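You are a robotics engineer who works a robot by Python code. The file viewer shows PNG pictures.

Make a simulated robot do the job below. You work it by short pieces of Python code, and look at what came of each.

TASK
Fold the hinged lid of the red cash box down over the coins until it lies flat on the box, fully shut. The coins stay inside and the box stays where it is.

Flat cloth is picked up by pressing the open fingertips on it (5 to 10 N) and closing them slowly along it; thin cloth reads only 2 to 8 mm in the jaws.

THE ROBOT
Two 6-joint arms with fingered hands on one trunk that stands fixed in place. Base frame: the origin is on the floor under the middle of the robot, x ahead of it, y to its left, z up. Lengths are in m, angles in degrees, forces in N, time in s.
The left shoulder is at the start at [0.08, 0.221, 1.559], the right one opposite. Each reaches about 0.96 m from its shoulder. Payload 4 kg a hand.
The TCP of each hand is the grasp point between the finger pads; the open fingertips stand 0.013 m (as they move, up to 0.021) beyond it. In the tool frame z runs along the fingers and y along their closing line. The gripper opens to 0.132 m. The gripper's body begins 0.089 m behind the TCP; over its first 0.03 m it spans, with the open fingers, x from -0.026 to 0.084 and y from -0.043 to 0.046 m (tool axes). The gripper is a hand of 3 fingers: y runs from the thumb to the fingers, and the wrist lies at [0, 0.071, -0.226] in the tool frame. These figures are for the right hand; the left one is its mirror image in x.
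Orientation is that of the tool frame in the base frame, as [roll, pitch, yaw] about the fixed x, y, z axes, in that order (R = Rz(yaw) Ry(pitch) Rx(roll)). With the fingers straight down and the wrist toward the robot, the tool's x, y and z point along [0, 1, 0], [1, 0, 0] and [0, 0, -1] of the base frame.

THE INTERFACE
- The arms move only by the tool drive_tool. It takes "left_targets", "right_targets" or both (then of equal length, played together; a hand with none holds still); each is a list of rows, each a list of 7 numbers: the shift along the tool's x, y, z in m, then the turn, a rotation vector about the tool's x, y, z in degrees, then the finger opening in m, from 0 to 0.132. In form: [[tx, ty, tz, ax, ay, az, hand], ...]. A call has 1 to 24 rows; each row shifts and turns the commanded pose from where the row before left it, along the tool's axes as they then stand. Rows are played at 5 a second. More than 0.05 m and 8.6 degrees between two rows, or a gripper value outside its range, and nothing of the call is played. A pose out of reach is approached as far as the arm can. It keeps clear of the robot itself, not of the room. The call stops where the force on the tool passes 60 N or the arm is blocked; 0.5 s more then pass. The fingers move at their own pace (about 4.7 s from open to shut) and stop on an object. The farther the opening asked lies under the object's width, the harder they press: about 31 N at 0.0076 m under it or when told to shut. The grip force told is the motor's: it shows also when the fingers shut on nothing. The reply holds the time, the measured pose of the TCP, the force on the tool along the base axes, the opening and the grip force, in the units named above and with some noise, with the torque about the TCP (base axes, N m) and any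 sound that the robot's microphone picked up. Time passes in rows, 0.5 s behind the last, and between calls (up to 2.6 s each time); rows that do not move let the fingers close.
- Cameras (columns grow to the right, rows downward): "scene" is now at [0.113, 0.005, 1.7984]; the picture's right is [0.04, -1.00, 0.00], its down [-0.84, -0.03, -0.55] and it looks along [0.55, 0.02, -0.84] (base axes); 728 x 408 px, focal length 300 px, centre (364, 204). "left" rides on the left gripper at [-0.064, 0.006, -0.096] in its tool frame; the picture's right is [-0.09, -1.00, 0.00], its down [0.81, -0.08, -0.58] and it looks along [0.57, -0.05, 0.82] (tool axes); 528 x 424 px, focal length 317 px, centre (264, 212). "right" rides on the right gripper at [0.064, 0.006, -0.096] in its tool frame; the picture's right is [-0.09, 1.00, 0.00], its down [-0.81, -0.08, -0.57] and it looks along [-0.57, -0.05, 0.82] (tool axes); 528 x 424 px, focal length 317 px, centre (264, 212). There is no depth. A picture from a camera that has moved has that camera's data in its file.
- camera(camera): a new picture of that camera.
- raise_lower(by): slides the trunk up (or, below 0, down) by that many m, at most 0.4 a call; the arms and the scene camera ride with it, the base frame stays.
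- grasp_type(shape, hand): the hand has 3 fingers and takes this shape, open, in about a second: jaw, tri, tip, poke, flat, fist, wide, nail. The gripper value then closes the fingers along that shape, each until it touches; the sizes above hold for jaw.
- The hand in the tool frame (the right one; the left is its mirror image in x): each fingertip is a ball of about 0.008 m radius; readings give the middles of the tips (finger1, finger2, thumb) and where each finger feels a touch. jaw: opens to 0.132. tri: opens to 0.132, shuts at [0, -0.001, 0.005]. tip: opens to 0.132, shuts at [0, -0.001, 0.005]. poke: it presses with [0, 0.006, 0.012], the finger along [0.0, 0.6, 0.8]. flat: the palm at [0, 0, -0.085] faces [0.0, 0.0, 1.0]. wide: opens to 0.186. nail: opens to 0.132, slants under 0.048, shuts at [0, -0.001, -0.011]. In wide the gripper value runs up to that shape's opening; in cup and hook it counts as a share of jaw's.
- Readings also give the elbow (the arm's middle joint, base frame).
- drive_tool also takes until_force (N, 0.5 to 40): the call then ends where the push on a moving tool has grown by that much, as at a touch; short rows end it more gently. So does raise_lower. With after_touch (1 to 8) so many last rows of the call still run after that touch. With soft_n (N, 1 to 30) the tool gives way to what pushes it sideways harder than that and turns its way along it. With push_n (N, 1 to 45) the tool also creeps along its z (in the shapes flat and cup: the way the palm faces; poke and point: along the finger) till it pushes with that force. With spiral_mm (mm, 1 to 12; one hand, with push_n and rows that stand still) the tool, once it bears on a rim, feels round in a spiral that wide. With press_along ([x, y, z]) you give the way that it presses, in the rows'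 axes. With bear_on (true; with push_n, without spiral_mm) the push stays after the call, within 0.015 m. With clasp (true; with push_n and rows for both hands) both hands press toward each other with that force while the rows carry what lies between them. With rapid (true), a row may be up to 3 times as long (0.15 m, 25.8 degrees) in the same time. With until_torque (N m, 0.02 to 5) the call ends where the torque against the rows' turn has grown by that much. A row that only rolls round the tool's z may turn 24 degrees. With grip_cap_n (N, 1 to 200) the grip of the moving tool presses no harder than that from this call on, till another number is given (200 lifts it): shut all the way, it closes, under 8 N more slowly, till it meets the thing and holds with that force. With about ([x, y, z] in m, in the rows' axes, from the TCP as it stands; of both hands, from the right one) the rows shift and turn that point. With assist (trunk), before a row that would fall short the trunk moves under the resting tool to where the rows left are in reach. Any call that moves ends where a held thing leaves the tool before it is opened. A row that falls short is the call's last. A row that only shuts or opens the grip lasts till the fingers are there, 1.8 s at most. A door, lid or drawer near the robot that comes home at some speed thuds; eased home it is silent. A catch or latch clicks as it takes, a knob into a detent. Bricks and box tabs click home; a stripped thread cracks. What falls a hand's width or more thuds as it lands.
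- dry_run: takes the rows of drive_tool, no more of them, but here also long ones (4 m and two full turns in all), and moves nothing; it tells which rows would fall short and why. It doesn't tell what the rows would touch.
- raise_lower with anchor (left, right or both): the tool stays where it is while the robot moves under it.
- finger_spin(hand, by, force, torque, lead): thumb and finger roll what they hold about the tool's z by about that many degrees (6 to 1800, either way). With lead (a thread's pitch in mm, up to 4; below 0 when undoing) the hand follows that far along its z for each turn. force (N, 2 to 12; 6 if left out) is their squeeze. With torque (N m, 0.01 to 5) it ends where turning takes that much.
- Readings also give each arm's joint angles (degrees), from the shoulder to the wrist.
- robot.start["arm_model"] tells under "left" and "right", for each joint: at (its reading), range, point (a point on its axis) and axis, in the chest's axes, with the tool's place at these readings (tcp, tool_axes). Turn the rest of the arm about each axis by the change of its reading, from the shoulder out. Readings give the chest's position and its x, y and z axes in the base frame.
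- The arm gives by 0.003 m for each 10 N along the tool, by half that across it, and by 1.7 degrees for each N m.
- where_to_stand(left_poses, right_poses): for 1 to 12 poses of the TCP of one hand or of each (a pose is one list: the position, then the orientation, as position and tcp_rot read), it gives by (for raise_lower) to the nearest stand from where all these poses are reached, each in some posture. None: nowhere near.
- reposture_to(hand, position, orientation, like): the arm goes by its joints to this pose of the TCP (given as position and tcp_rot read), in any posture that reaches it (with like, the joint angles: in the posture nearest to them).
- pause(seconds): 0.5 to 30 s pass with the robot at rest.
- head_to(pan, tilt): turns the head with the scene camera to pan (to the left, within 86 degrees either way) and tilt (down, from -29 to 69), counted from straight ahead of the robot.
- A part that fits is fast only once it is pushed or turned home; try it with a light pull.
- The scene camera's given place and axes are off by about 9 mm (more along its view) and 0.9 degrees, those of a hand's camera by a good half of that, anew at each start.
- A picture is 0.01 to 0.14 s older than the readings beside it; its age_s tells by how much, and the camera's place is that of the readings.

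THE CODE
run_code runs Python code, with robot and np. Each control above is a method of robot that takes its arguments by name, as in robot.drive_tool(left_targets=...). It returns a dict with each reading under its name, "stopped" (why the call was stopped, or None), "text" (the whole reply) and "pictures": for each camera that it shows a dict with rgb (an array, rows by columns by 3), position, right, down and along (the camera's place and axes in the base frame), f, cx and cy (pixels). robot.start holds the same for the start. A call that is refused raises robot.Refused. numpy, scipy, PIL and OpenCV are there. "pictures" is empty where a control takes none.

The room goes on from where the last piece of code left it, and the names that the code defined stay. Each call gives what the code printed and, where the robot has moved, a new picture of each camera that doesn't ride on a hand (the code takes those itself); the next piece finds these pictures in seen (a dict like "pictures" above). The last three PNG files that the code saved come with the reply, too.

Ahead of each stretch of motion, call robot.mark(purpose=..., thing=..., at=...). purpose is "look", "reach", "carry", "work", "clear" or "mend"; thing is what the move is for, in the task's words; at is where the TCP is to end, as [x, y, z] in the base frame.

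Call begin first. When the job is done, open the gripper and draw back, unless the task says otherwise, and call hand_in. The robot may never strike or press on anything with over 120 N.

Request:
begin()

```text
The code runs in /workdir/runs/start0.
clock: 0.0
left_position: [0.4433, 0.5931, 0.9416]
left_tcp_rot: [-180.0, 0.1, 90.0]
left_ft_force: [0.2, -0.3, -0.6]
left_wrist_torque: [-0.03, -0.02, 0.02]
left_grip_width: 0.1318
left_gripper_force: 0.1
left_shape: jaw
left_fingertips: [[-0.0122, 0.0739, 0.0052], [0.0123, 0.0739, 0.0058], [0.0, -0.0748, 0.0047]]
left_joint angles: [40.9, 33.4, 0.0, 46.5, -26.5, -110.1, -43.3]
left_elbow: [0.26, 0.377, 1.2669]
right_position: [0.5998, -0.2206, 0.9447]
right_tcp_rot: [-179.9, 0.1, 90.0]
right_ft_force: [-0.4, 0.4, 0.2]
right_wrist_torque: [-0.01, 0.01, 0.01]
right_grip_width: 0.1319
right_gripper_force: 0.1
right_shape: jaw
right_fingertips: [[0.0115, 0.0742, 0.0055], [-0.0118, 0.0742, 0.0056], [0.0005, -0.0746, 0.0039]]
right_joint angles: [0.0, 39.0, 0.0, 36.8, 0.0, -115.7, 0.0]
right_elbow: [0.3449, -0.2207, 1.2903]
trunk travel left (down, up): [-0.811, 0.029]
chest position: [0.0047, 0.0018, 1.5575]
chest axes: [[1.0, 0.0, -0.0031], [0.0, 1.0, -0.001], [0.0031, 0.001, 1.0]]
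head pan, tilt: [2.3, 56.6]
at 0 s; pictures: scene
```

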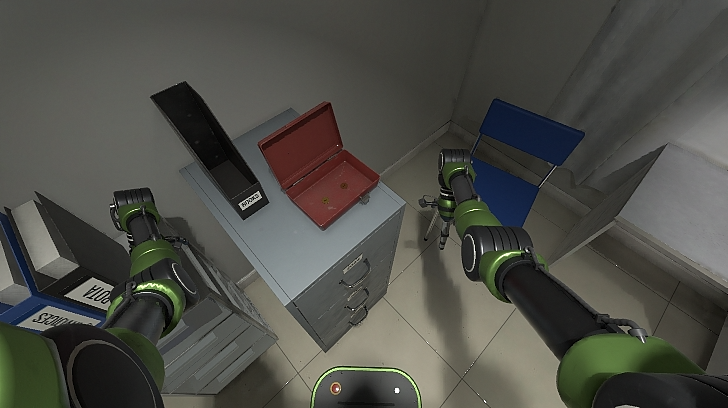

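```python
from PIL import Image
import json
print(robot.start.keys())
p=robot.start['pictures']['scene']
print({k:v for k,v in p.items() if k!='rgb'})
im=Image.fromarray(p['rgb']); im.crop((230,80,430,260)).resize((1200,1080),Image.BICUBIC).save('a.png')
pics={}
for c in ['left','right']:
    r=robot.camera(camera=c); q=r['pictures'][c]; pics[c]=q
    print({k:v for k,v in q.items() if k!='rgb'})
    Image.fromarray(q['rgb']).save(c+'.png')
print(robot.start['arm_model'])
```

```text
dict_keys(['stopped', 'text', 'clock', 'left_position', 'left_tcp_rot', 'left_ft_force', 'left_wrist_torque', 'left_grip_width', 'left_gripper_force', 'left_shape', 'left_fingertips', 'left_joint angles', 'left_elbow', 'right_position', 'right_tcp_rot', 'right_ft_force', 'right_wrist_torque', 'right_grip_width', 'right_gripper_force', 'right_shape', 'right_fingertips', 'right_joint angles', 'right_elbow', 'trunk travel left (down, up)', 'chest position', 'chest axes', 'head pan, tilt', 'pictures', 'arm_model'])
{'position': array([0.113 , 0.005 , 1.7984]), 'right': array([ 4.020e-02, -9.992e-01,  9.000e-04]), 'down': array([-0.8357, -0.0341, -0.5481]), 'along': array([ 0.5477,  0.0213, -0.8364]), 'f': 299.9, 'cx': 364.0, 'cy': 204.0, 'age_s': 0.042}
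{'position': array([0.4487, 0.5311, 1.0376]), 'right': array([-9.956e-01, -9.340e-02,  6.000e-04]), 'down': array([-0.0761,  0.8156,  0.5736]), 'along': array([-0.0539,  0.571 , -0.8191]), 'f': 317.1, 'cx': 264.0, 'cy': 212.0, 'age_s': 0.023}
{'position': array([ 0.6072, -0.1552,  1.0404]), 'right': array([ 9.955e-01, -9.480e-02,  3.000e-04]), 'down': array([-0.0776, -0.8134,  0.5765]), 'along': array([-0.0544, -0.574 , -0.8171]), 'f': 317.1, 'cx': 264.0, 'cy': 212.0, 'age_s': 0.04}
{'left': {'at': [40.88, 33.41, 0.0, 46.53, -26.5, -110.09, -43.3], 'range': [[-107.0, 107.0], [-66.0, 124.0], [0.0, 0.0], [2.0, 147.0], [-164.0, 164.0], [-115.0, 115.0], [-172.0, 172.0]], 'point': [[0.0748, 0.2191, 0.1042], [0.0751, 0.2193, 0.0006], [0.1223, 0.2599, -0.0931], [0.2561, 0.3754, -0.2908], [0.3327, 0.4417, -0.347], [0.506, 0.5916, -0.3869], [0.4613, 0.5916, -0.4408]], 'axis': [[-0.0031, -0.001, 1.0], [0.6545, -0.756, 0.0013], [0.0, 0.0, 0.0], [0.6545, -0.756, 0.0013], [-0.745, -0.6447, 0.1717], [0.5282, -0.7272, -0.4385], [0.6386, -0.0002, 0.7696]], 'slides': [False, False, False, False, False, False, False], 'tcp': [0.4365, 0.5917, -0.6129], 'tool_axes': [[-0.0006, 1.0, 0.0007], [1.0, 0.0006, 0.0055], [0.0055, 0.0007, -1.0]]}, 'right': {'at': [0.0, 38.98, 0.0, 36.81, -0.01, -115.68, 0.0], 'range': [[-107.0, 107.0], [-66.0, 124.0], [0.0, 0.0], [2.0, 147.0], [-164.0, 164.0], [-115.0, 115.0], [-172.0, 172.0]], 'point': [[0.0748, -0.2225, 0.1038], [0.0751, -0.2224, 0.0002], [0.1462, -0.2223, -0.0871], [0.3413, -0.2222, -0.2667], [0.4383, -0.2221, -0.33], [0.664, -0.222, -0.3864], [0.6192, -0.222, -0.4402]], 'axis': [[0.0031, 0.001, -1.0], [0.0, -1.0, -0.001], [0.0, 0.0, 0.0], [0.0, -1.0, -0.001], [0.9702, 0.0002, -0.2424], [0.0, -1.0, -0.0009], [-0.6389, 0.0007, -0.7693]], 'slides':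 [False, False, False, False, False, False, False], 'tcp': [0.5944, -0.2218, -0.6124], 'tool_axes': [[0.0001, 1.0, 0.0009], [1.0, -0.0001, 0.005], [0.005, 0.0009, -1.0]]}}
at 0 s; pictures: a.png, left.png, right.png
```

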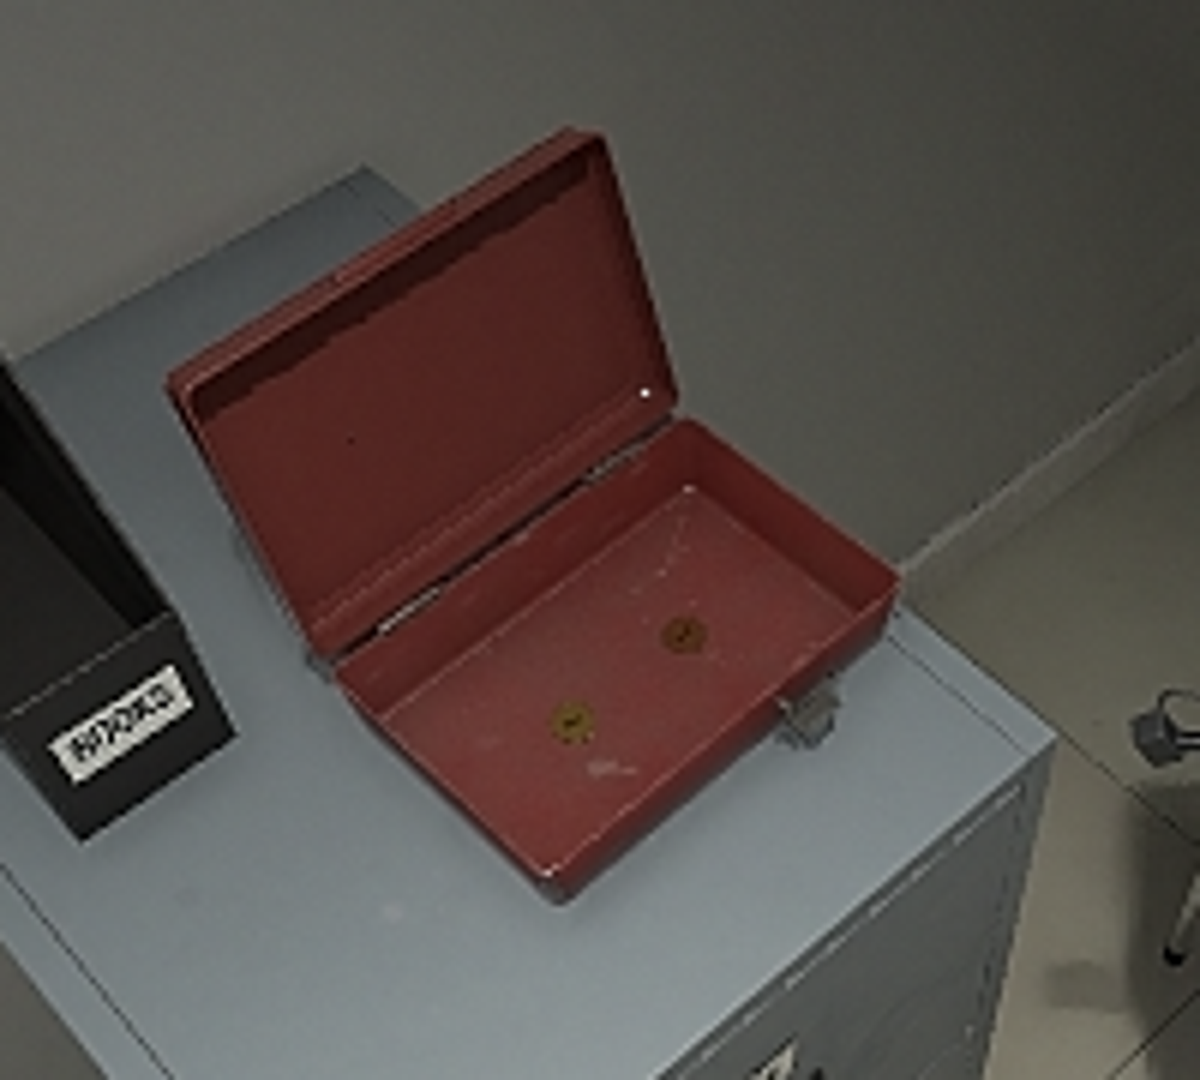

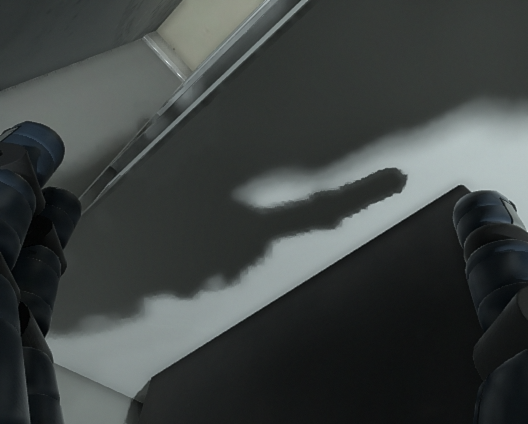

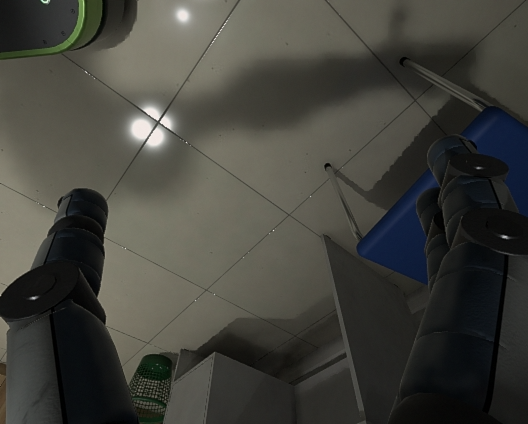

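```python
S=[robot.camera(camera='scene')['pictures']['scene'] for i in range(8)]
print([ (s['position'],s['along']) for s in S[:2]])
avg=np.mean([s['rgb'].astype(float) for s in S],0)
S0=dict(S[0]); S0['rgb']=avg.astype(np.uint8)
from PIL import ImageDraw
def zoom(rgb,box,k,name,gamma=1.0,grid=10,pts=None,lines=None):
    a=(255*(np.asarray(rgb).astype(float)/255)**gamma).clip(0,255).astype(np.uint8)
    im=Image.fromarray(a).crop(box).resize(((box[2]-box[0])*k,(box[3]-box[1])*k),Image.BICUBIC)
    d=ImageDraw.Draw(im)
    if grid:
        for x in range((box[0]//grid+1)*grid,box[2],grid):
            d.line([((x-box[0])*k,0),((x-box[0])*k,8)],fill='yellow'); d.text(((x-box[0])*k-8,10),str(x),fill='yellow')
        for y in range((box[1]//grid+1)*grid,box[3],grid):
            d.line([(0,(y-box[1])*k),(8,(y-box[1])*k)],fill='yellow'); d.text((10,(y-box[1])*k-5),str(y),fill='yellow')
    T=lambda p:((p[0]-box[0])*k,(p[1]-box[1])*k)
    if pts is not None:
        for p in pts:
            x,y=T(p); d.ellipse([x-3,y-3,x+3,y+3],outline='cyan')
    if lines is not None:
        for a,b in lines: d.line([T(a),T(b)],fill='lime')
    im.save(name)
zoom(S0['rgb'],(160,70,440,370),4,'a.png',0.7,20)
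zoom(S0['rgb'],(250,92,390,240),8,'b.png',0.7)
```

```text
[(array([0.113 , 0.005 , 1.7984]), array([ 0.5477,  0.0213, -0.8364])), (array([0.113 , 0.005 , 1.7984]), array([ 0.5477,  0.0213, -0.8364]))]
at 0 s; pictures: a.png, b.png
```

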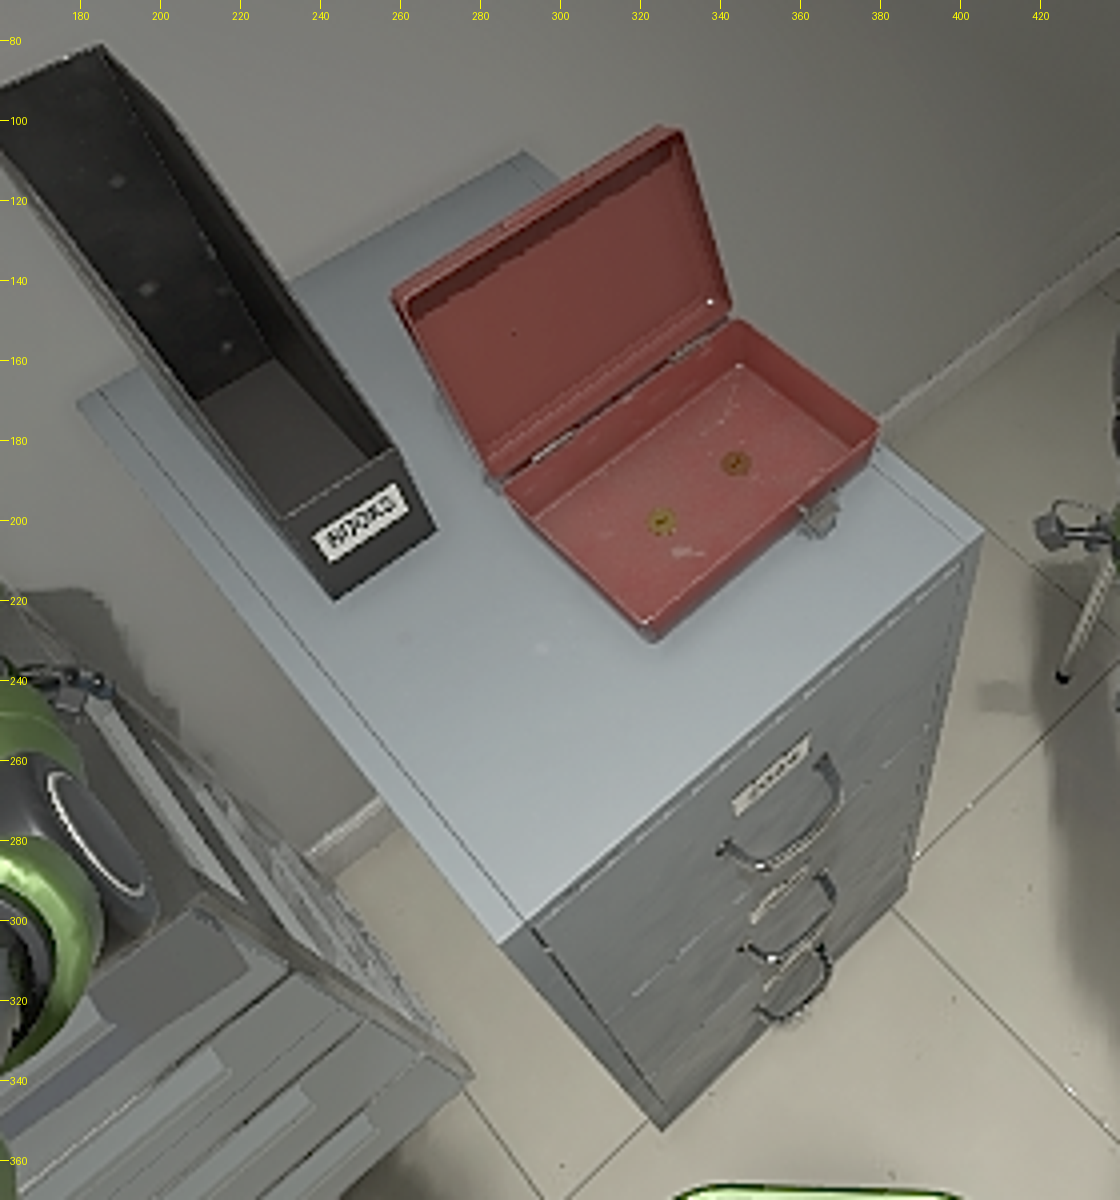

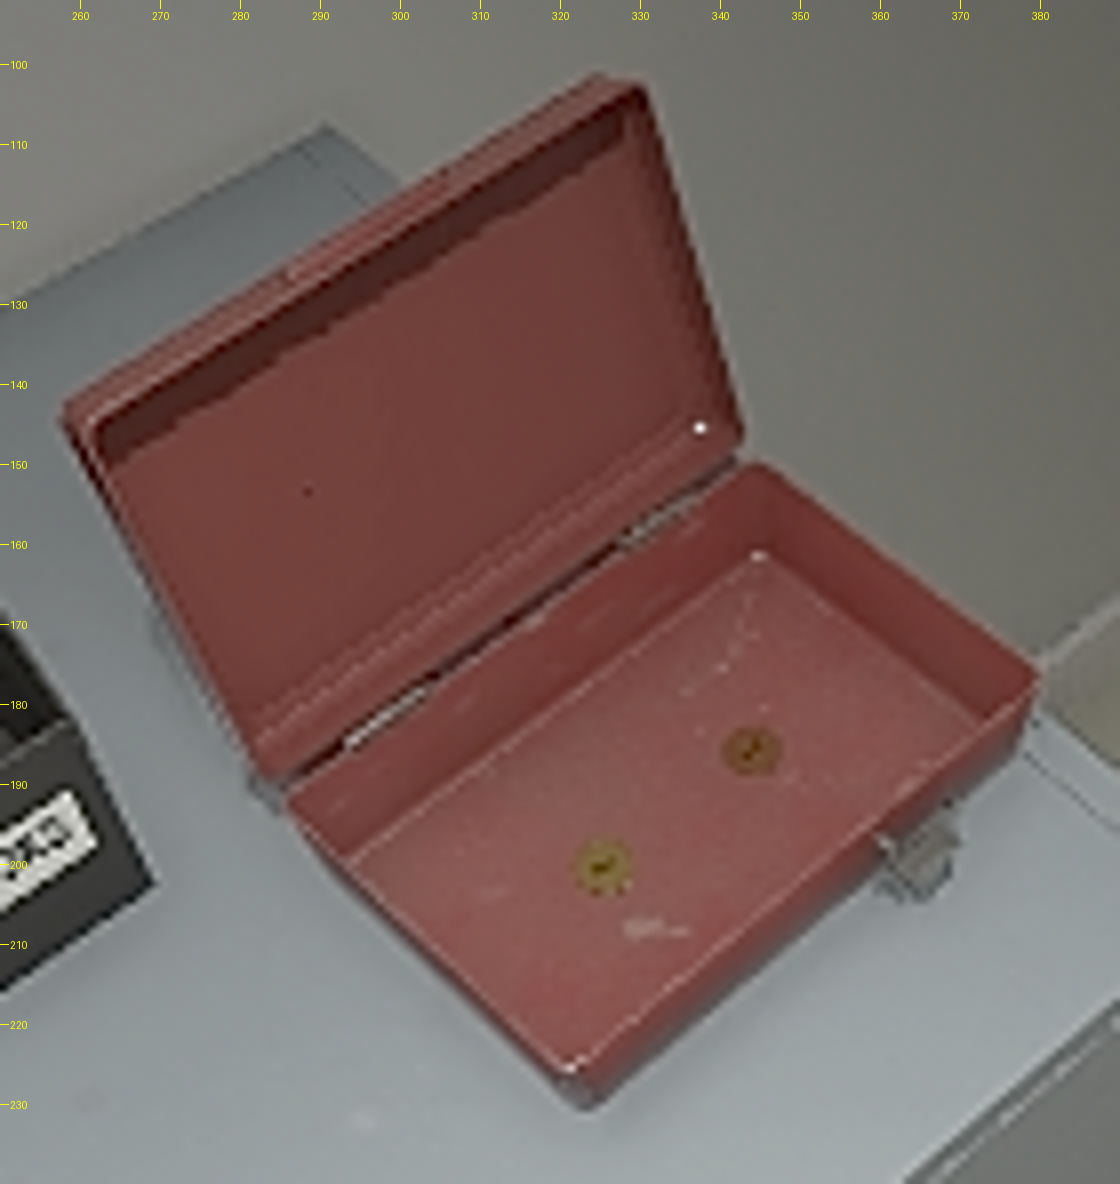

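```python
def ray(P,u,v):
    d=P['along']+P['right']*(u-P['cx'])/P['f']+P['down']*(v-P['cy'])/P['f']; return d/np.linalg.norm(d)
def onz(P,u,v,z):
    d=ray(P,u,v); return P['position']+d*(z-P['position'][2])/d[2]
def proj(P,X):
    X=np.asarray(X,float)-P['position']; z=X@P['along']
    return np.stack([P['cx']+P['f']*(X@P['right'])/z,P['cy']+P['f']*(X@P['down'])/z],-1)
from scipy.optimize import least_squares
for top,bot in [((284.7,305.5),(325.8,353)),((406,202.8),(386.6,292.3))]:
    B=onz(S0,*bot,0)
    r=least_squares(lambda z:proj(S0,[B[0],B[1],z[0]])-top,[0.9]); print(B,r.x,r.fun)
for H in [0.9,0.95,1.0,1.03]:
    c=[onz(S0,*q,H) for q in [(284.7,305.5),(406,202.8),(290.7,107.5),(179,171)]]
    print(H,np.round(c,3).tolist(),[round(np.linalg.norm(c[i]-c[(i+1)%4]),3) for i in range(4)])
print(np.linalg.norm(onz(S0,325.8,353,0)-onz(S0,386.6,292.3,0)))
```

```text
[0.31959135 0.21849275 0.        ] [0.98501085] [ 1.9780884  -1.57666105]
[ 6.62181554e-01 -1.10430770e-01 -2.22044605e-16] [0.97598748] [-0.43724201 -0.09257979]
0.9 [[0.336, 0.246, 0.9], [0.713, -0.123, 0.9], [1.211, 0.381, 0.9], [0.824, 0.747, 0.9]] [np.float64(0.527), np.float64(0.709), np.float64(0.532), np.float64(0.699)]
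0.95 [[0.324, 0.232, 0.95], [0.679, -0.116, 0.95], [1.15, 0.36, 0.95], [0.785, 0.706, 0.95]] [np.float64(0.497), np.float64(0.669), np.float64(0.503), np.float64(0.66)]
1.0 [[0.312, 0.219, 1.0], [0.646, -0.108, 1.0], [1.089, 0.339, 1.0], [0.745, 0.664, 1.0]] [np.float64(0.468), np.float64(0.63), np.float64(0.473), np.float64(0.622)]
1.03 [[0.304, 0.211, 1.03], [0.626, -0.104, 1.03], [1.052, 0.327, 1.03], [0.721, 0.64, 1.03]] [np.float64(0.45), np.float64(0.606), np.float64(0.455), np.float64(0.598)]
0.47493023478954205
at 0 s; pictures: none, as the robot has not moved
```

```python
def model(p,H):
    x,y,yaw,W,D,Hb,ang,T=p
    a=np.radians(yaw); u=np.array([np.cos(a),np.sin(a),0]) # along hinge, to the right end
    f=np.array([u[1],-u[0],0]) # to front
    z=np.array([0,0,1.])
    h=np.array([x,y,H+Hb])
    an=np.radians(ang); l=f*np.cos(an)+z*np.sin(an); n=-f*np.sin(an)+z*np.cos(an)
    g=0.002
    P={}
    for s,k in [(-1,'L'),(1,'R')]:
        e=h+s*u*W/2
        P['b'+k]=e+f*g; P['f'+k]=e+f*(D+g); P['fb'+k]=e+f*(D+g)-z*Hb; P['bb'+k]=e+f*g-z*Hb
        P['lb'+k]=e+l*g; P['lt'+k]=e+l*(D+g); P['lo'+k]=e+l*(D+g)+n*T; P['lbo'+k]=e+l*g+n*T
    P['in']=P['bbR']+0.004*(f-u)+0.003*z
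    P['lin']=P['lboR']+0.004*(l-u)-0.003*n
    return P,(h,u,f,l,n)
obs0={'bL':(285.4,192),'bR':(344.6,148.9),'fR':(380.6,176.8),'fL':(321.3,226.8),'fbL':(323.1,231.4),'fbR':(377.8,185.1),'in':(344.8,161.4),'ltL':(260.6,144.5),'ltR':(330.6,102.3),'loL':(257.3,143),'loR':(324.8,100.8),'lbL':(284.4,190.8),'lbR':(343.5,147),'lin':(337.5,145.5)}
for H in [0.96,0.985,1.01]:
    r=least_squares(lambda p:np.concatenate([proj(S0,model(p,H)[0][k])-v for k,v in obs0.items()]),[0.7,0.2,-45,0.25,0.18,0.06,110,0.02])
    print(H,np.round(r.x,3),np.round(r.fun,1))
    if H==0.985: p0=r.x
P,(h,u,f,l,n)=model(p0,0.985)
for k,v in P.items(): print(k,np.round(v,3))
print('file', [np.round(onz(S0,*q,0.985),3) for q in [(243.5,220.3),(269.5,202.5),(228,160)]])
```

```text
0.96 [ 7.64000e-01  1.95000e-01 -4.23000e+01  2.60000e-01  1.76000e-01
  5.20000e-02  1.05438e+02  2.70000e-02] [-0.2 -0.7 -0.7  0.2 -0.4 -0.4 -0.2 -1.9  0.   1.6  1.7  0.7 -0.2 -1.8
  0.4  1.  -0.5  0.3 -0.8 -0.4  0.2 -0.   0.2 -0.3 -0.1  1.3  0.6  0.4]
0.985 [ 7.4400e-01  1.8900e-01 -4.2301e+01  2.5200e-01  1.7100e-01  5.1000e-02
  1.0544e+02  2.6000e-02] [-0.2 -0.7 -0.7  0.2 -0.4 -0.4 -0.2 -1.9  0.   1.6  1.7  0.7 -0.2 -1.8
  0.4  1.  -0.5  0.3 -0.8 -0.4  0.2 -0.   0.2 -0.3 -0.1  1.3  0.6  0.4]
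1.01 [ 7.25000e-01  1.83000e-01 -4.23010e+01  2.44000e-01  1.66000e-01
  4.90000e-02  1.05443e+02  2.50000e-02] [-0.2 -0.7 -0.6  0.2 -0.4 -0.4 -0.2 -1.9  0.   1.6  1.7  0.7 -0.2 -1.8
  0.4  1.  -0.5  0.3 -0.8 -0.3  0.2 -0.   0.2 -0.3 -0.1  1.3  0.5  0.4]
bL [0.65  0.272 1.036]
fL [0.535 0.146 1.036]
fbL [0.535 0.146 0.985]
bbL [0.65  0.272 0.985]
lbL [0.652 0.274 1.038]
ltL [0.682 0.308 1.202]
loL [0.699 0.326 1.195]
lboL [0.668 0.293 1.031]
bR [0.836 0.103 1.036]
fR [ 0.721 -0.024  1.036]
fbR [ 0.721 -0.024  0.985]
bbR [0.836 0.103 0.985]
lbR [0.838 0.105 1.038]
ltR [0.869 0.138 1.202]
loR [0.885 0.157 1.195]
lboR [0.855 0.123 1.031]
in [0.831 0.103 0.988]
lin [0.851 0.124 1.035]
file [array([0.569, 0.4  , 0.985]), array([0.639, 0.333, 0.985]), array([0.814, 0.521, 0.985])]
at 0 s; pictures: none, as the robot has not moved
```

```python
from scipy.spatial.transform import Rotation as Rot, Slerp
AM=robot.start['arm_model']; CP=np.array(robot.start['chest position']); CA=np.array(robot.start['chest axes']).T
def fk(side,q,pts=False):
    m=AM[side]; R=np.eye(3); t=np.zeros(3); J=[]
    for i in range(7):
        a=np.array(m['axis'][i]); p=np.array(m['point'][i]); J.append(CP+CA@(R@p+t))
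        if np.linalg.norm(a)<0.5: continue
        Ri=Rot.from_rotvec(a/np.linalg.norm(a)*np.radians(q[i]-m['at'][i])).as_matrix()
        t=R@(p-Ri@p)+t; R=R@Ri
    pos=CP+CA@(R@np.array(m['tcp'])+t); RR=CA@R@np.array(m['tool_axes']).T
    return (pos,RR,J) if pts else (pos,RR)
idx=[0,1,3,4,5,6]
def ik(side,pos,R,q0):
    rg=np.array(AM[side]['range'])[idx]
    def full(x):
        q=np.zeros(7); q[idx]=x; return q
    def res(x):
        p,RR=fk(side,full(x)); return np.r_[p-pos,0.2*Rot.from_matrix(RR@R.T).as_rotvec()]
    r=least_squares(res,np.clip(np.array(q0)[idx],rg[:,0]+.01,rg[:,1]-.01),bounds=(rg[:,0],rg[:,1]))
    return full(r.x),np.linalg.norm(r.fun)
print(fk('left',robot.start['left_joint angles']))
Z=np.array([0,0,1.])
W,D,Hb,T=p0[3],p0[4],p0[5],p0[7]
def ln(th):
    a=np.radians(th); return f*np.cos(a)+Z*np.sin(a), -f*np.sin(a)+Z*np.cos(a)
def toolR(tht,al):
    l,n=ln(tht); a=np.radians(al); z=np.cos(a)*u-np.sin(a)*l; return np.c_[np.cross(n,z),n,z]
def lidpt(th,s,r,nn):
    l,n=ln(th); return h+s*u+r*l+nn*n
np.set_printoptions(precision=3,suppress=True,linewidth=160)
for side in ['left','right']:
  for al in [45,60,75,90]:
    q=robot.start[side+'_joint angles']; print(side,al)
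    for th,tht in [(105,105),(105,90),(105,75),(80,70),(55,55),(30,35),(5,15)]:
        q,e=ik(side,lidpt(th,-0.06,D-0.015,T/2),toolR(tht,al),q)
        J=fk(side,q,True)[2]
        print('  ',th,tht,np.round(q),round(e,4),'wrist',J[5],'elbow',J[3])
zoom(S0['rgb'],(0,60,300,408),3,'a.png',0.6,20)
zoom(S0['rgb'],(400,130,520,270),7,'b.png',0.6,20)
```

```text
(array([0.43893258, 0.59280538, 0.94242924]), array([[-1.02393637e-03,  1.00001806e+00,  1.74550797e-03],
       [ 1.00000004e+00,  1.03237268e-03, -8.48116052e-04],
       [-8.46600996e-04,  1.74421550e-03, -1.00001879e+00]]))
left 45
   105 105 [  21.   50.    0.   42.   68. -115.   34.] 0.0073 wrist [0.69  0.455 1.316] elbow [0.37  0.332 1.344]
   105 90 [  19.   42.    0.   61.   59. -115.   32.] 0.0 wrist [0.665 0.428 1.342] elbow [0.343 0.314 1.304]
   105 75 [  17.   35.    0.   74.   50. -112.   27.] 0.0 wrist [0.636 0.396 1.355] elbow [0.317 0.296 1.274]
   80 70 [  13.   25.    0.   93.   48. -112.   33.] 0.0 wrist [0.58  0.335 1.366] elbow [0.27  0.264 1.235]
   55 55 [   4.   12.    0.  109.   34. -104.   28.] 0.0 wrist [0.506 0.254 1.342] elbow [0.195 0.23  1.199]
   30 35 [ -7.  -2.   0. 114.  15. -82.  23.] 0.0 wrist [0.435 0.175 1.274] elbow [0.106 0.218 1.182]
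   5 15 [-18.  -9.   0. 104.  -7. -55.  27.] 0.0 wrist [0.387 0.122 1.172] elbow [0.059 0.228 1.181]
left 60
   105 105 [  18.   67.    0.   13.   53. -115.   30.] 0.0035 wrist [0.737 0.434 1.352] elbow [0.423 0.332 1.447]
   105 90 [  16.   47.    0.   56.   50. -115.   41.] 0.0194 wrist [0.697 0.394 1.368] elbow [0.368 0.302 1.328]
   105 75 [  13.   39.    0.   73.   40. -115.   37.] 0.0068 wrist [0.661 0.356 1.385] elbow [0.339 0.281 1.291]
   80 70 [   8.   28.    0.   93.   37. -115.   44.] 0.0129 wrist [0.599 0.292 1.389] elbow [0.289 0.25  1.245]
   55 55 [  -2.   17.    0.  108.   23. -111.   42.] 0.0 wrist [0.527 0.207 1.371] elbow [0.224 0.217 1.209]
   30 35 [-15.   3.   0. 112.   1. -90.  40.] 0.0 wrist [0.45  0.122 1.295] elbow [0.135 0.206 1.185]
   5 15 [-26.  -4.   0. 101. -22. -66.  51.] 0.0 wrist [0.398 0.065 1.181] elbow [0.089 0.217 1.181]
left 75
   105 105 [  14.   72.    0.    9.   43. -115.   37.] 0.0138 wrist [0.756 0.395 1.381] elbow [0.436 0.313 1.476]
   105 90 [  12.   76.    0.    2.   34. -108.   32.] 0.0165 wrist [0.765 0.366 1.396] elbow [0.445 0.298 1.504]
   105 75 [   9.   77.    0.    2.   25. -102.   32.] 0.0483 wrist [0.773 0.331 1.406] elbow [0.449 0.279 1.509]
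   80 70 [   3.   77.    0.    2.   23. -106.   38.] 0.0916 wrist [0.781 0.264 1.41 ] elbow [0.453 0.244 1.511]
   55 55 [  -8.   75.    0.    2.   11. -100.   52.] 0.1411 wrist [0.769 0.127 1.38 ] elbow [0.448 0.171 1.495]
   30 35 [-26.  64.   0.   2. -20. -83.  86.] 0.159 wrist [ 0.662 -0.067  1.251] elbow [0.396 0.064 1.426]
   5 15 [-37.  47.   0.   2. -57. -68. 119.] 0.1178 wrist [ 0.507 -0.101  1.078] elbow [0.32  0.04  1.331]
left 90
   105 105 [  11.   75.    0.    5.   35. -115.   43.] 0.0358 wrist [0.769 0.353 1.399] elbow [0.445 0.291 1.495]
   105 90 [   8.   72.    0.   12.   27. -114.   44.] 0.0032 wrist [0.779 0.32  1.41 ] elbow [0.445 0.273 1.48 ]
   105 75 [   5.   63.    0.   31.   19. -115.   49.] 0.0225 wrist [0.773 0.277 1.411] elbow [0.43  0.249 1.422]
   80 70 [  -2.   38.    0.   76.   17. -115.   61.] 0.0567 wrist [0.67  0.202 1.395] elbow [0.343 0.213 1.288]
   55 55 [ -12.   26.    0.   94.    3. -115.   62.] 0.0317 wrist [0.581 0.115 1.373] elbow [0.272 0.18  1.236]
   30 35 [ -24.   17.    0.   96.  -15. -108.   66.] 0.0 wrist [0.516 0.028 1.312] elbow [0.216 0.161 1.211]
   5 15 [-34.  12.   0.  83. -35. -89.  80.] 0.0 wrist [ 0.462 -0.032  1.189] elbow [0.175 0.158 1.199]
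right 45
   105 105 [ -48.   70.    0.   12.  -46. -104.   -5.] 0.1447 wrist [0.546 0.3   1.378] elbow [0.323 0.051 1.464]
   105 90 [-48.  70.   0.  12. -40. -99.   5.] 0.1163 wrist [0.552 0.295 1.38 ] elbow [0.327 0.049 1.465]
   105 75 [-47.  70.   0.  12. -35. -93.  15.] 0.0877 wrist [0.555 0.291 1.376] elbow [0.328 0.047 1.463]
   80 70 [ -48.   70.    0.   12.  -34. -101.   20.] 0.0333 wrist [0.549 0.295 1.374] elbow [0.325 0.049 1.462]
   55 55 [-49.  71.   0.   2. -33. -95.  36.] 0.0299 wrist [0.531 0.291 1.333] elbow [0.323 0.054 1.47 ]
   30 35 [-51.  63.   0.   2. -39. -83.  60.] 0.0807 wrist [0.483 0.28  1.237] elbow [0.3   0.052 1.418]
   5 15 [-53.  49.   0.   2. -62. -60.  95.] 0.0854 wrist [0.409 0.221 1.097] elbow [0.264 0.027 1.341]
right 60
   105 105 [ -45.   72.    0.   12.  -34. -105.   -7.] 0.146 wrist [0.576 0.28  1.406] elbow [0.339 0.041 1.478]
   105 90 [-45.  72.   0.  12. -29. -99.   0.] 0.112 wrist [0.582 0.273 1.405] elbow [0.343 0.038 1.478]
   105 75 [-44.  72.   0.  12. -25. -93.   7.] 0.078 wrist [0.586 0.269 1.399] elbow [0.344 0.035 1.475]
   80 70 [ -44.   72.    0.   12.  -25. -101.   10.] 0.0214 wrist [0.585 0.27  1.402] elbow [0.344 0.036 1.476]
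   55 55 [-45.  74.   0.   2. -23. -94.  21.] 0.049 wrist [0.573 0.265 1.366] elbow [0.344 0.039 1.488]
   30 35 [-48.  65.   0.   2. -29. -82.  42.] 0.1118 wrist [0.524 0.265 1.27 ] elbow [0.321 0.043 1.436]
   5 15 [-51.  46.   0.   2. -73. -49.  97.] 0.1189 wrist [0.408 0.188 1.066] elbow [0.265 0.01  1.324]
right 75
   105 105 [ -42.   74.    0.   12.  -22. -106.   -9.] 0.1496 wrist [0.608 0.253 1.425] elbow [0.356 0.027 1.489]
   105 90 [ -41.   73.    0.   12.  -18. -100.   -5.] 0.112 wrist [0.613 0.245 1.422] elbow [0.359 0.023 1.487]
   105 75 [-41.  73.   0.  12. -15. -93.  -2.] 0.0748 wrist [0.617 0.239 1.415] elbow [0.361 0.02  1.483]
   80 70 [ -40.   73.    0.   12.  -14. -101.   -1.] 0.0172 wrist [0.622 0.235 1.421] elbow [0.363 0.017 1.486]
   55 55 [-39.  76.   0.   2. -12. -94.   3.] 0.0575 wrist [0.623 0.219 1.391] elbow [0.369 0.014 1.501]
   30 35 [-39.  70.   0.   2. -12. -83.   9.] 0.1303 wrist [0.608 0.204 1.319] elbow [0.364 0.008 1.463]
   5 15 [ -38.   38.    0.    2. -143.  -25.  147.] 0.1437 wrist [0.436 0.06  1.001] elbow [ 0.285 -0.058  1.286]
right 90
   105 105 [ -38.   74.    0.   12.  -10. -107.  -11.] 0.1552 wrist [0.638 0.219 1.435] elbow [0.372 0.009 1.494]
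   105 90 [ -38.   74.    0.   12.   -7. -101.  -10.] 0.1164 wrist [0.643 0.212 1.431] elbow [0.374 0.006 1.491]
   105 75 [-37.  73.   0.  12.  -5. -94. -10.] 0.0783 wrist [0.647 0.204 1.422] elbow [0.376 0.001 1.487]
   80 70 [ -36.   74.    0.   12.   -4. -101.  -12.] 0.0211 wrist [0.657 0.192 1.429] elbow [ 0.382 -0.005  1.49 ]
   55 55 [-33.  76.   0.   2.  -1. -94. -16.] 0.0531 wrist [0.667 0.161 1.397] elbow [ 0.393 -0.018  1.505]
   30 35 [-27.  69.   0.   2.   9. -82. -30.] 0.1225 wrist [0.684 0.084 1.317] elbow [ 0.405 -0.056  1.462]
   5 15 [ -16.   46.    0.    2.   73.  -44. -102.] 0.129 wrist [ 0.585 -0.078  1.067] elbow [ 0.365 -0.14   1.324]
at 0 s; pictures: a.png, b.png
```

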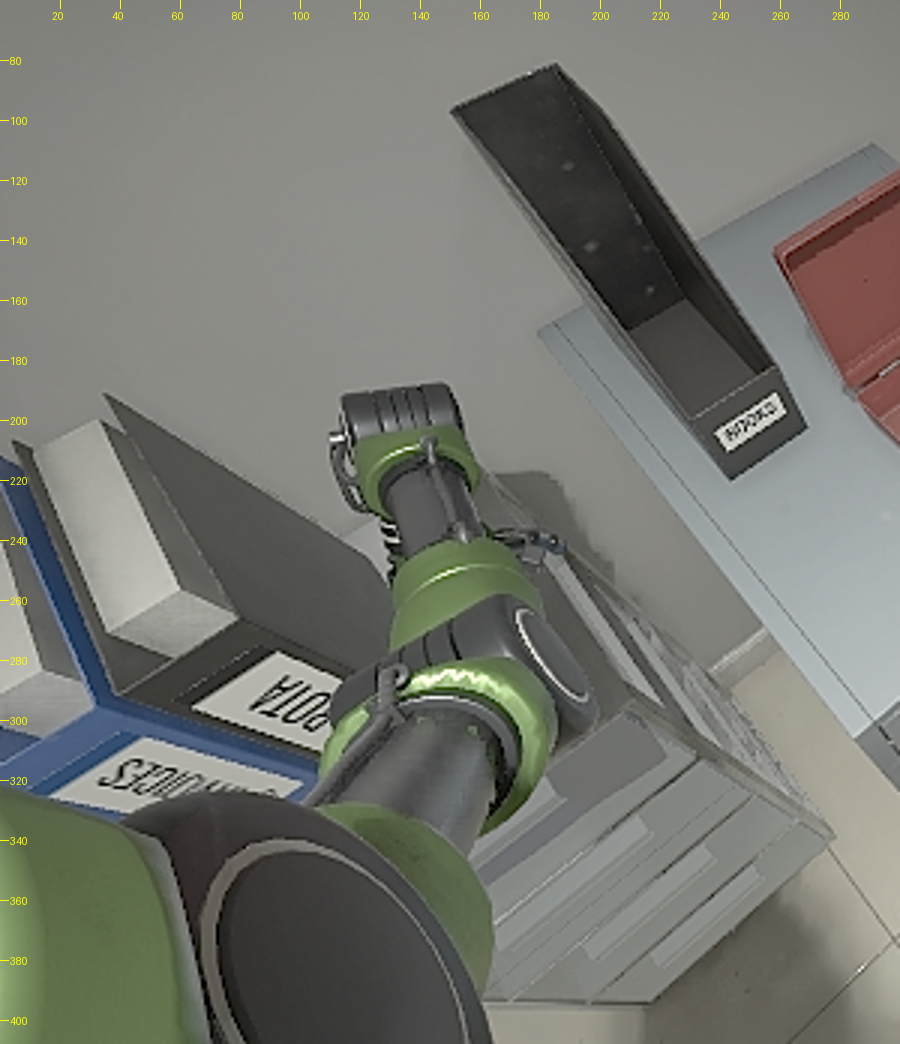

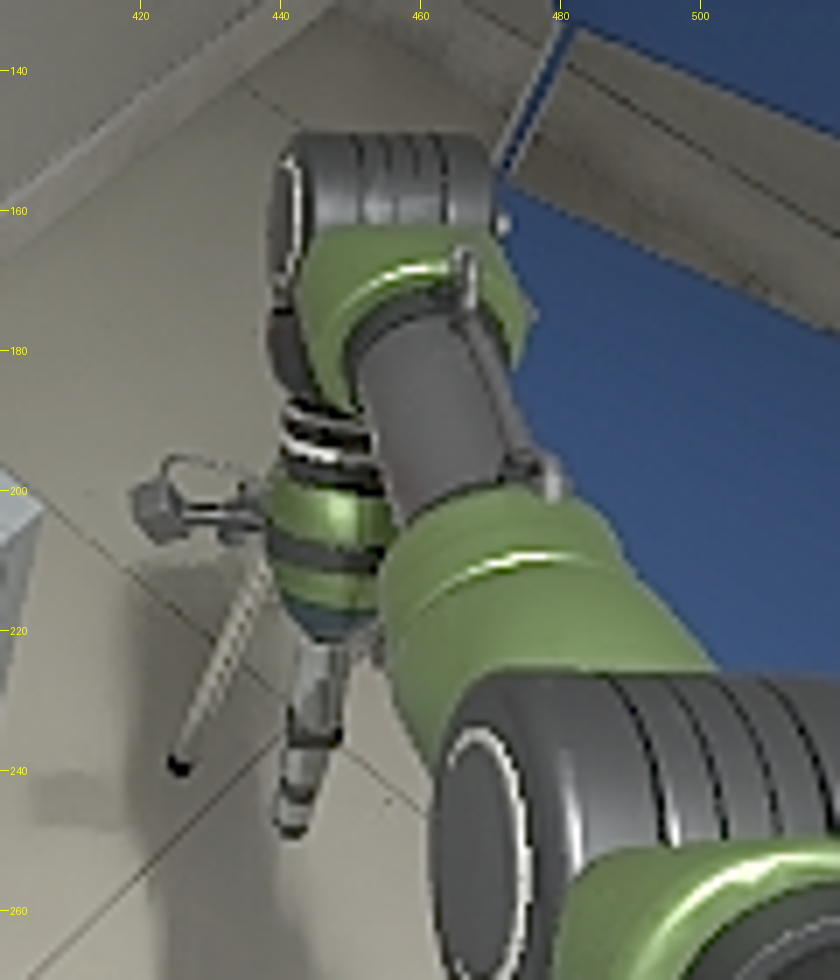

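```python
H=0.985
FL,FR,BR=[onz(S0,*q,H) for q in [(243.5,220.3),(269.5,202.5),(228,160)]]
BL=FL+BR-FR
def hgt(B,px):
    r=least_squares(lambda z:proj(S0,[B[0],B[1],z[0]])-px,[1.1]); return r.x[0],r.fun
print(hgt(BR,(185.5,81)),hgt(BL,(150.5,96)),hgt(FR,(258.5,182)),hgt(FL,(230.5,199.5)))
r=least_squares(lambda x:proj(S0,FR+(BR-FR)*x[0]+Z*x[1])-(201,96),[.5,.3]); print('knee',r.x,r.fun)
hf=hgt(FR,(258.5,182))[0]-H; hb=hgt(BR,(185.5,81))[0]-H; kn=r.x[0]
filepts=[]
for A,B in [(FL,BL),(FR,BR)]:
    for t in np.linspace(0,1,30):
        top=np.interp(t,[0,kn,1],[hf,hb,hb])
        for zz in np.linspace(0,top,20): filepts.append(A+(B-A)*t+Z*zz)
filepts=np.array(filepts)
def handsph(pos,R,op):
    y=op/2+0.008
    L=[((0,0.071,-0.226),0.06),((0,0.03,-0.175),0.045),((0,0,-0.125),0.048),((-0.07,0.006,-0.105),0.025)]
    for t in np.linspace(0,1,5):
        for x,sg in [(0.012,1),(-0.012,1),(0,-1)]:
            L.append(((x,sg*(0.035*(1-t)+y*t+0.015*np.sin(np.pi*t)),-0.09*(1-t)+0.005*t),0.013-0.005*t))
    return [(pos+R@np.array(c),r) for c,r in L]
def clear(pos,R,op,q):
    sp=handsph(pos,R,op); J=fk('left',q,True)[2]
    sp+=[(J[3]*(1-t)+J[5]*t,0.07) for t in np.linspace(0,0.9,6)]
    return min(np.linalg.norm(filepts-c,axis=1).min()-r for c,r in sp)
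q0=np.array(robot.start['left_joint angles'])
for al in [25,30,35,40,45]:
  for tht in [105,95,85]:
    R=toolR(tht,al); g=lidpt(105,-W/2+0.03,D-0.02,T/2)
    out=[]
    for b in [0,0.07]:
        pos=g-b*R[:,2]; q,e=ik('left',pos,R,[20,35,0,70,55,-105,25]); out+= [np.round(q),round(e,4),round(clear(pos,R,0.08,q),3)]
    print(al,tht,*out)
```

```text
(np.float64(1.3001909243668346), array([-1.572,  0.887])) (np.float64(1.300657720863897), array([-2.222,  1.58 ])) (np.float64(1.0967180313457094), array([ 1.014, -0.482])) (np.float64(1.0990820225967903), array([-0.607,  0.405]))
knee [0.594 0.326] [-0. -0.]
25 105 [  27.   39.    0.   51.   81. -115.   24.] 0.0 -0.028 [  33.   31.    0.   68.   86. -115.   34.] 0.0234 -0.001
25 95 [  27.   36.    0.   59.   75. -113.   19.] 0.0 -0.018 [  32.   29.    0.   75.   80. -115.   27.] 0.021 0.001
25 85 [  26.   33.    0.   67.   70. -112.   14.] 0.0 -0.002 [  32.   27.    0.   80.   74. -115.   20.] 0.0164 0.005
30 105 [  26.   39.    0.   53.   78. -115.   28.] 0.0039 -0.034 [  32.   32.    0.   70.   83. -115.   39.] 0.0292 -0.002
30 95 [  26.   37.    0.   61.   72. -115.   23.] 0.0 -0.017 [  31.   29.    0.   77.   77. -115.   32.] 0.0263 -0.001
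30 85 [  25.   33.    0.   68.   67. -113.   19.] 0.0 0.004 [  30.   27.    0.   83.   71. -115.   25.] 0.0212 0.009
35 105 [  26.   40.    0.   54.   75. -115.   32.] 0.0098 -0.037 [  31.   33.    0.   71.   81. -115.   43.] 0.0357 -0.007
35 95 [  25.   37.    0.   62.   70. -115.   28.] 0.0044 -0.012 [  30.   30.    0.   79.   75. -115.   37.] 0.0324 0.003
35 85 [  24.   34.    0.   70.   63. -114.   23.] 0.0 0.013 [  29.   27.    0.   85.   68. -115.   30.] 0.0268 0.014
40 105 [  25.   41.    0.   55.   73. -115.   36.] 0.0164 -0.034 [  29.   35.    0.   72.   79. -115.   47.] 0.0427 -0.002
40 95 [  24.   38.    0.   64.   67. -115.   32.] 0.0106 -0.006 [  29.   31.    0.   80.   73. -115.   41.] 0.039 0.005
40 85 [  23.   35.    0.   71.   60. -115.   27.] 0.0031 0.017 [  27.   28.    0.   87.   66. -115.   34.] 0.0332 0.017
45 105 [  24.   42.    0.   55.   70. -115.   39.] 0.0233 -0.025 [  28.   36.    0.   71.   77. -115.   50.] 0.0501 -0.001
45 95 [  23.   38.    0.   64.   64. -115.   35.] 0.0173 0.004 [  27.   32.    0.   80.   70. -115.   45.] 0.0463 0.01
45 85 [  22.   35.    0.   72.   57. -115.   31.] 0.0094 0.022 [  26.   29.    0.   88.   63. -115.   39.] 0.0401 0.023
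at 0 s; pictures: none, as the robot has not moved
```

```python
FLIP=np.diag([-1.,-1,1])
def ikfree(side,pos,R,q0):
    def full(x):
        q=np.zeros(7); q[idx]=x; return q
    def res(x):
        p,RR=fk(side,full(x)); return np.r_[p-pos,0.2*Rot.from_matrix(RR@R.T).as_rotvec()]
    r=least_squares(res,np.array(q0,float)[idx],method='lm')
    return full(r.x),np.linalg.norm(r.fun)
print('flipped')
for al in [45,60,75,90]:
    q=[10,35,0,70,30,-80,-140]; print(al)
    for th,tht,b in [(105,95,0.07),(105,95,0),(80,78,0),(55,58,0),(30,38,0),(15,28,0),(5,20,0)]:
        R=toolR(tht,al)@FLIP; pos=lidpt(th,-0.06,D-0.018,T/2)-b*R[:,2]
        q,e=ikfree('left',pos,R,q); J=fk('left',q,True)[2]
        print('  ',th,tht,b,np.round(q),round(e,4),round(clear(pos,R,0.08,q),3),'wrist',J[5],'elbow',J[3])
print('plain')
for al in [35,45]:
  for s in [-0.06,-0.03]:
    for tht in [90,80,70]:
        R=toolR(tht,al); g=lidpt(105,s,D-0.02,T/2); out=[]
        for b in [0,0.04]:
            pos=g+b*Z; q,e=ikfree('left',pos,R,[20,35,0,70,55,-105,25]); out+= [np.round(q),round(e,4),round(clear(pos,R,0.08,q),3)]
        print(al,s,tht,*out)
```

```text
flipped
45
   105 95 0.07 [  18.   24.    0.  101.   10.  -72. -129.] 0.0 0.035 wrist [0.545 0.37  1.394] elbow [0.257 0.278 1.23 ]
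   105 95 0 [  13.   24.    0.   92.    7.  -63. -126.] 0.0 0.031 wrist [0.579 0.334 1.345] elbow [0.262 0.262 1.231]
   80 78 0 [   4.   11.    0.  108.   -9.  -53. -123.] 0.0 0.092 wrist [0.504 0.251 1.33 ] elbow [0.187 0.229 1.197]
   55 58 0 [  -8.   -2.    0.  113.  -41.  -35. -105.] 0.0 0.134 wrist [0.433 0.173 1.266] elbow [0.102 0.218 1.181]
   30 38 0 [ -19.   -9.    0.  103. -102.  -33.  -55.] 0.0 0.164 wrist [0.383 0.118 1.166] elbow [0.058 0.228 1.181]
   15 28 0 [ -23.   -9.    0.   92. -127.  -43.  -37.] 0.0 0.18 wrist [0.368 0.101 1.1  ] elbow [0.059 0.23  1.181]
   5 20 0 [ -24.   -7.    0.   81. -140.  -53.  -28.] 0.0 0.187 wrist [0.363 0.096 1.05 ] elbow [0.072 0.225 1.181]
60
   105 95 0.07 [  12.   32.    0.   96.   -2.  -84. -133.] 0.0 0.059 wrist [0.593 0.332 1.441] elbow [0.307 0.27  1.261]
   105 95 0 [   9.   30.    0.   88.   -4.  -74. -129.] 0.0 0.046 wrist [0.616 0.304 1.381] elbow [0.3   0.255 1.254]
   80 78 0 [  -1.   17.    0.  106.  -20.  -67. -125.] 0.0 0.116 wrist [0.533 0.214 1.365] elbow [0.226 0.219 1.21 ]
   55 58 0 [ -14.    3.    0.  112.  -49.  -53. -110.] 0.0 0.154 wrist [0.455 0.127 1.297] elbow [0.139 0.206 1.186]
   30 38 0 [-26.  -4.   0. 102. -91. -51. -77.] 0.0 0.177 wrist [0.399 0.066 1.188] elbow [0.089 0.216 1.181]
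   15 28 0 [ -30.   -4.    0.   90. -111.  -57.  -61.] 0.0 0.188 wrist [0.381 0.046 1.117] elbow [0.088 0.216 1.181]
   5 20 0 [ -32.   -2.    0.   78. -123.  -65.  -51.] 0.0 0.196 wrist [0.375 0.04  1.062] elbow [0.1   0.209 1.181]
75
   105 95 0.07 [   6.   41.    0.   86.  -13.  -91. -137.] 0.0 0.086 wrist [0.648 0.286 1.471] elbow [0.352 0.252 1.299]
   105 95 0 [   5.   37.    0.   80.  -14.  -82. -134.] 0.0 0.063 wrist [0.657 0.269 1.403] elbow [0.336 0.242 1.282]
   80 78 0 [  -5.   24.    0.  100.  -31.  -79. -129.] 0.0 0.122 wrist [0.571 0.174 1.387] elbow [0.266 0.203 1.23 ]
   55 58 0 [ -19.   11.    0.  106.  -57.  -68. -115.] 0.0 0.153 wrist [0.487 0.082 1.316] elbow [0.181 0.186 1.196]
   30 38 0 [-31.   3.   0.  96. -89. -67. -89.] 0.0 0.176 wrist [0.427 0.016 1.202] elbow [0.131 0.191 1.185]
   15 28 0 [ -35.    3.    0.   83. -105.  -72.  -75.] 0.0 0.187 wrist [ 0.408 -0.005  1.128] elbow [0.128 0.188 1.185]
   5 20 0 [ -36.    6.    0.   71. -115.  -78.  -65.] 0.0 0.195 wrist [ 0.401 -0.012  1.07 ] elbow [0.14  0.178 1.188]
90
   105 95 0.07 [   1.   50.    0.   70.  -25.  -94. -141.] 0.0 0.11 wrist [0.705 0.235 1.481] elbow [0.39  0.228 1.343]
   105 95 0 [   1.   45.    0.   68.  -25.  -87. -137.] 0.0 0.081 wrist [0.701 0.23  1.411] elbow [0.37  0.225 1.317]
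   80 78 0 [  -9.   31.    0.   89.  -41.  -86. -133.] 0.0 0.121 wrist [0.613 0.133 1.395] elbow [0.302 0.184 1.255]
   55 58 0 [ -22.   19.    0.   96.  -65.  -80. -120.] 0.0 0.152 wrist [0.527 0.04  1.322] elbow [0.224 0.162 1.215]
   30 38 0 [-33.  12.   0.  86. -91. -80. -97.] 0.0 0.175 wrist [ 0.466 -0.027  1.207] elbow [0.177 0.159 1.199]
   15 28 0 [ -36.   12.    0.   72. -103.  -85.  -84.] 0.0 0.186 wrist [ 0.446 -0.049  1.131] elbow [0.175 0.151 1.2  ]
   5 20 0 [ -38.   16.    0.   58. -110.  -91.  -73.] 0.0 0.194 wrist [ 0.439 -0.057  1.073] elbow [0.189 0.137 1.207]
plain
35 -0.06 90 [  22.   39.    0.   61.   66. -112.   24.] 0.0 0.004 [  22.   40.    0.   66.   68. -114.   30.] 0.0 0.027
35 -0.06 80 [  21.   35.    0.   69.   60. -109.   20.] 0.0 0.028 [  21.   36.    0.   73.   61. -112.   26.] 0.0 0.051
35 -0.06 70 [  19.   31.    0.   76.   53. -107.   15.] 0.0 0.049 [  19.   33.    0.   80.   55. -110.   20.] 0.0 0.066
35 -0.03 90 [  19.   42.    0.   55.   65. -108.   23.] 0.0 0.011 [  19.   42.    0.   61.   67. -111.   29.] 0.0 0.031
35 -0.03 80 [  18.   38.    0.   64.   59. -106.   20.] 0.0 0.032 [  18.   39.    0.   69.   60. -109.   25.] 0.0 0.054
35 -0.03 70 [  17.   34.    0.   72.   53. -104.   16.] 0.0 0.054 [  17.   35.    0.   76.   54. -107.   20.] 0.0 0.076
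45 -0.06 90 [  19.   42.    0.   61.   59. -115.   32.] 0.0 0.029 [  19.   43.    0.   65.   62. -117.   37.] 0.0 0.053
45 -0.06 80 [  18.   37.    0.   70.   53. -113.   28.] 0.0 0.054 [  18.   39.    0.   74.   55. -116.   33.] 0.0 0.068
45 -0.06 70 [  17.   33.    0.   78.   46. -110.   24.] 0.0 0.06 [  17.   35.    0.   82.   48. -113.   29.] 0.0 0.076
45 -0.03 90 [  17.   45.    0.   55.   58. -111.   31.] 0.0 0.017 [  17.   46.    0.   60.   61. -114.   36.] 0.0 0.044
45 -0.03 80 [  16.   40.    0.   65.   52. -109.   28.] 0.0 0.045 [  16.   41.    0.   69.   54. -113.   33.] 0.0 0.07
45 -0.03 70 [  14.   36.    0.   74.   45. -107.   25.] 0.0 0.072 [  14.   37.    0.   77.   47. -111.   29.] 0.0 0.096
at 0 s; pictures: none, as the robot has not moved
```

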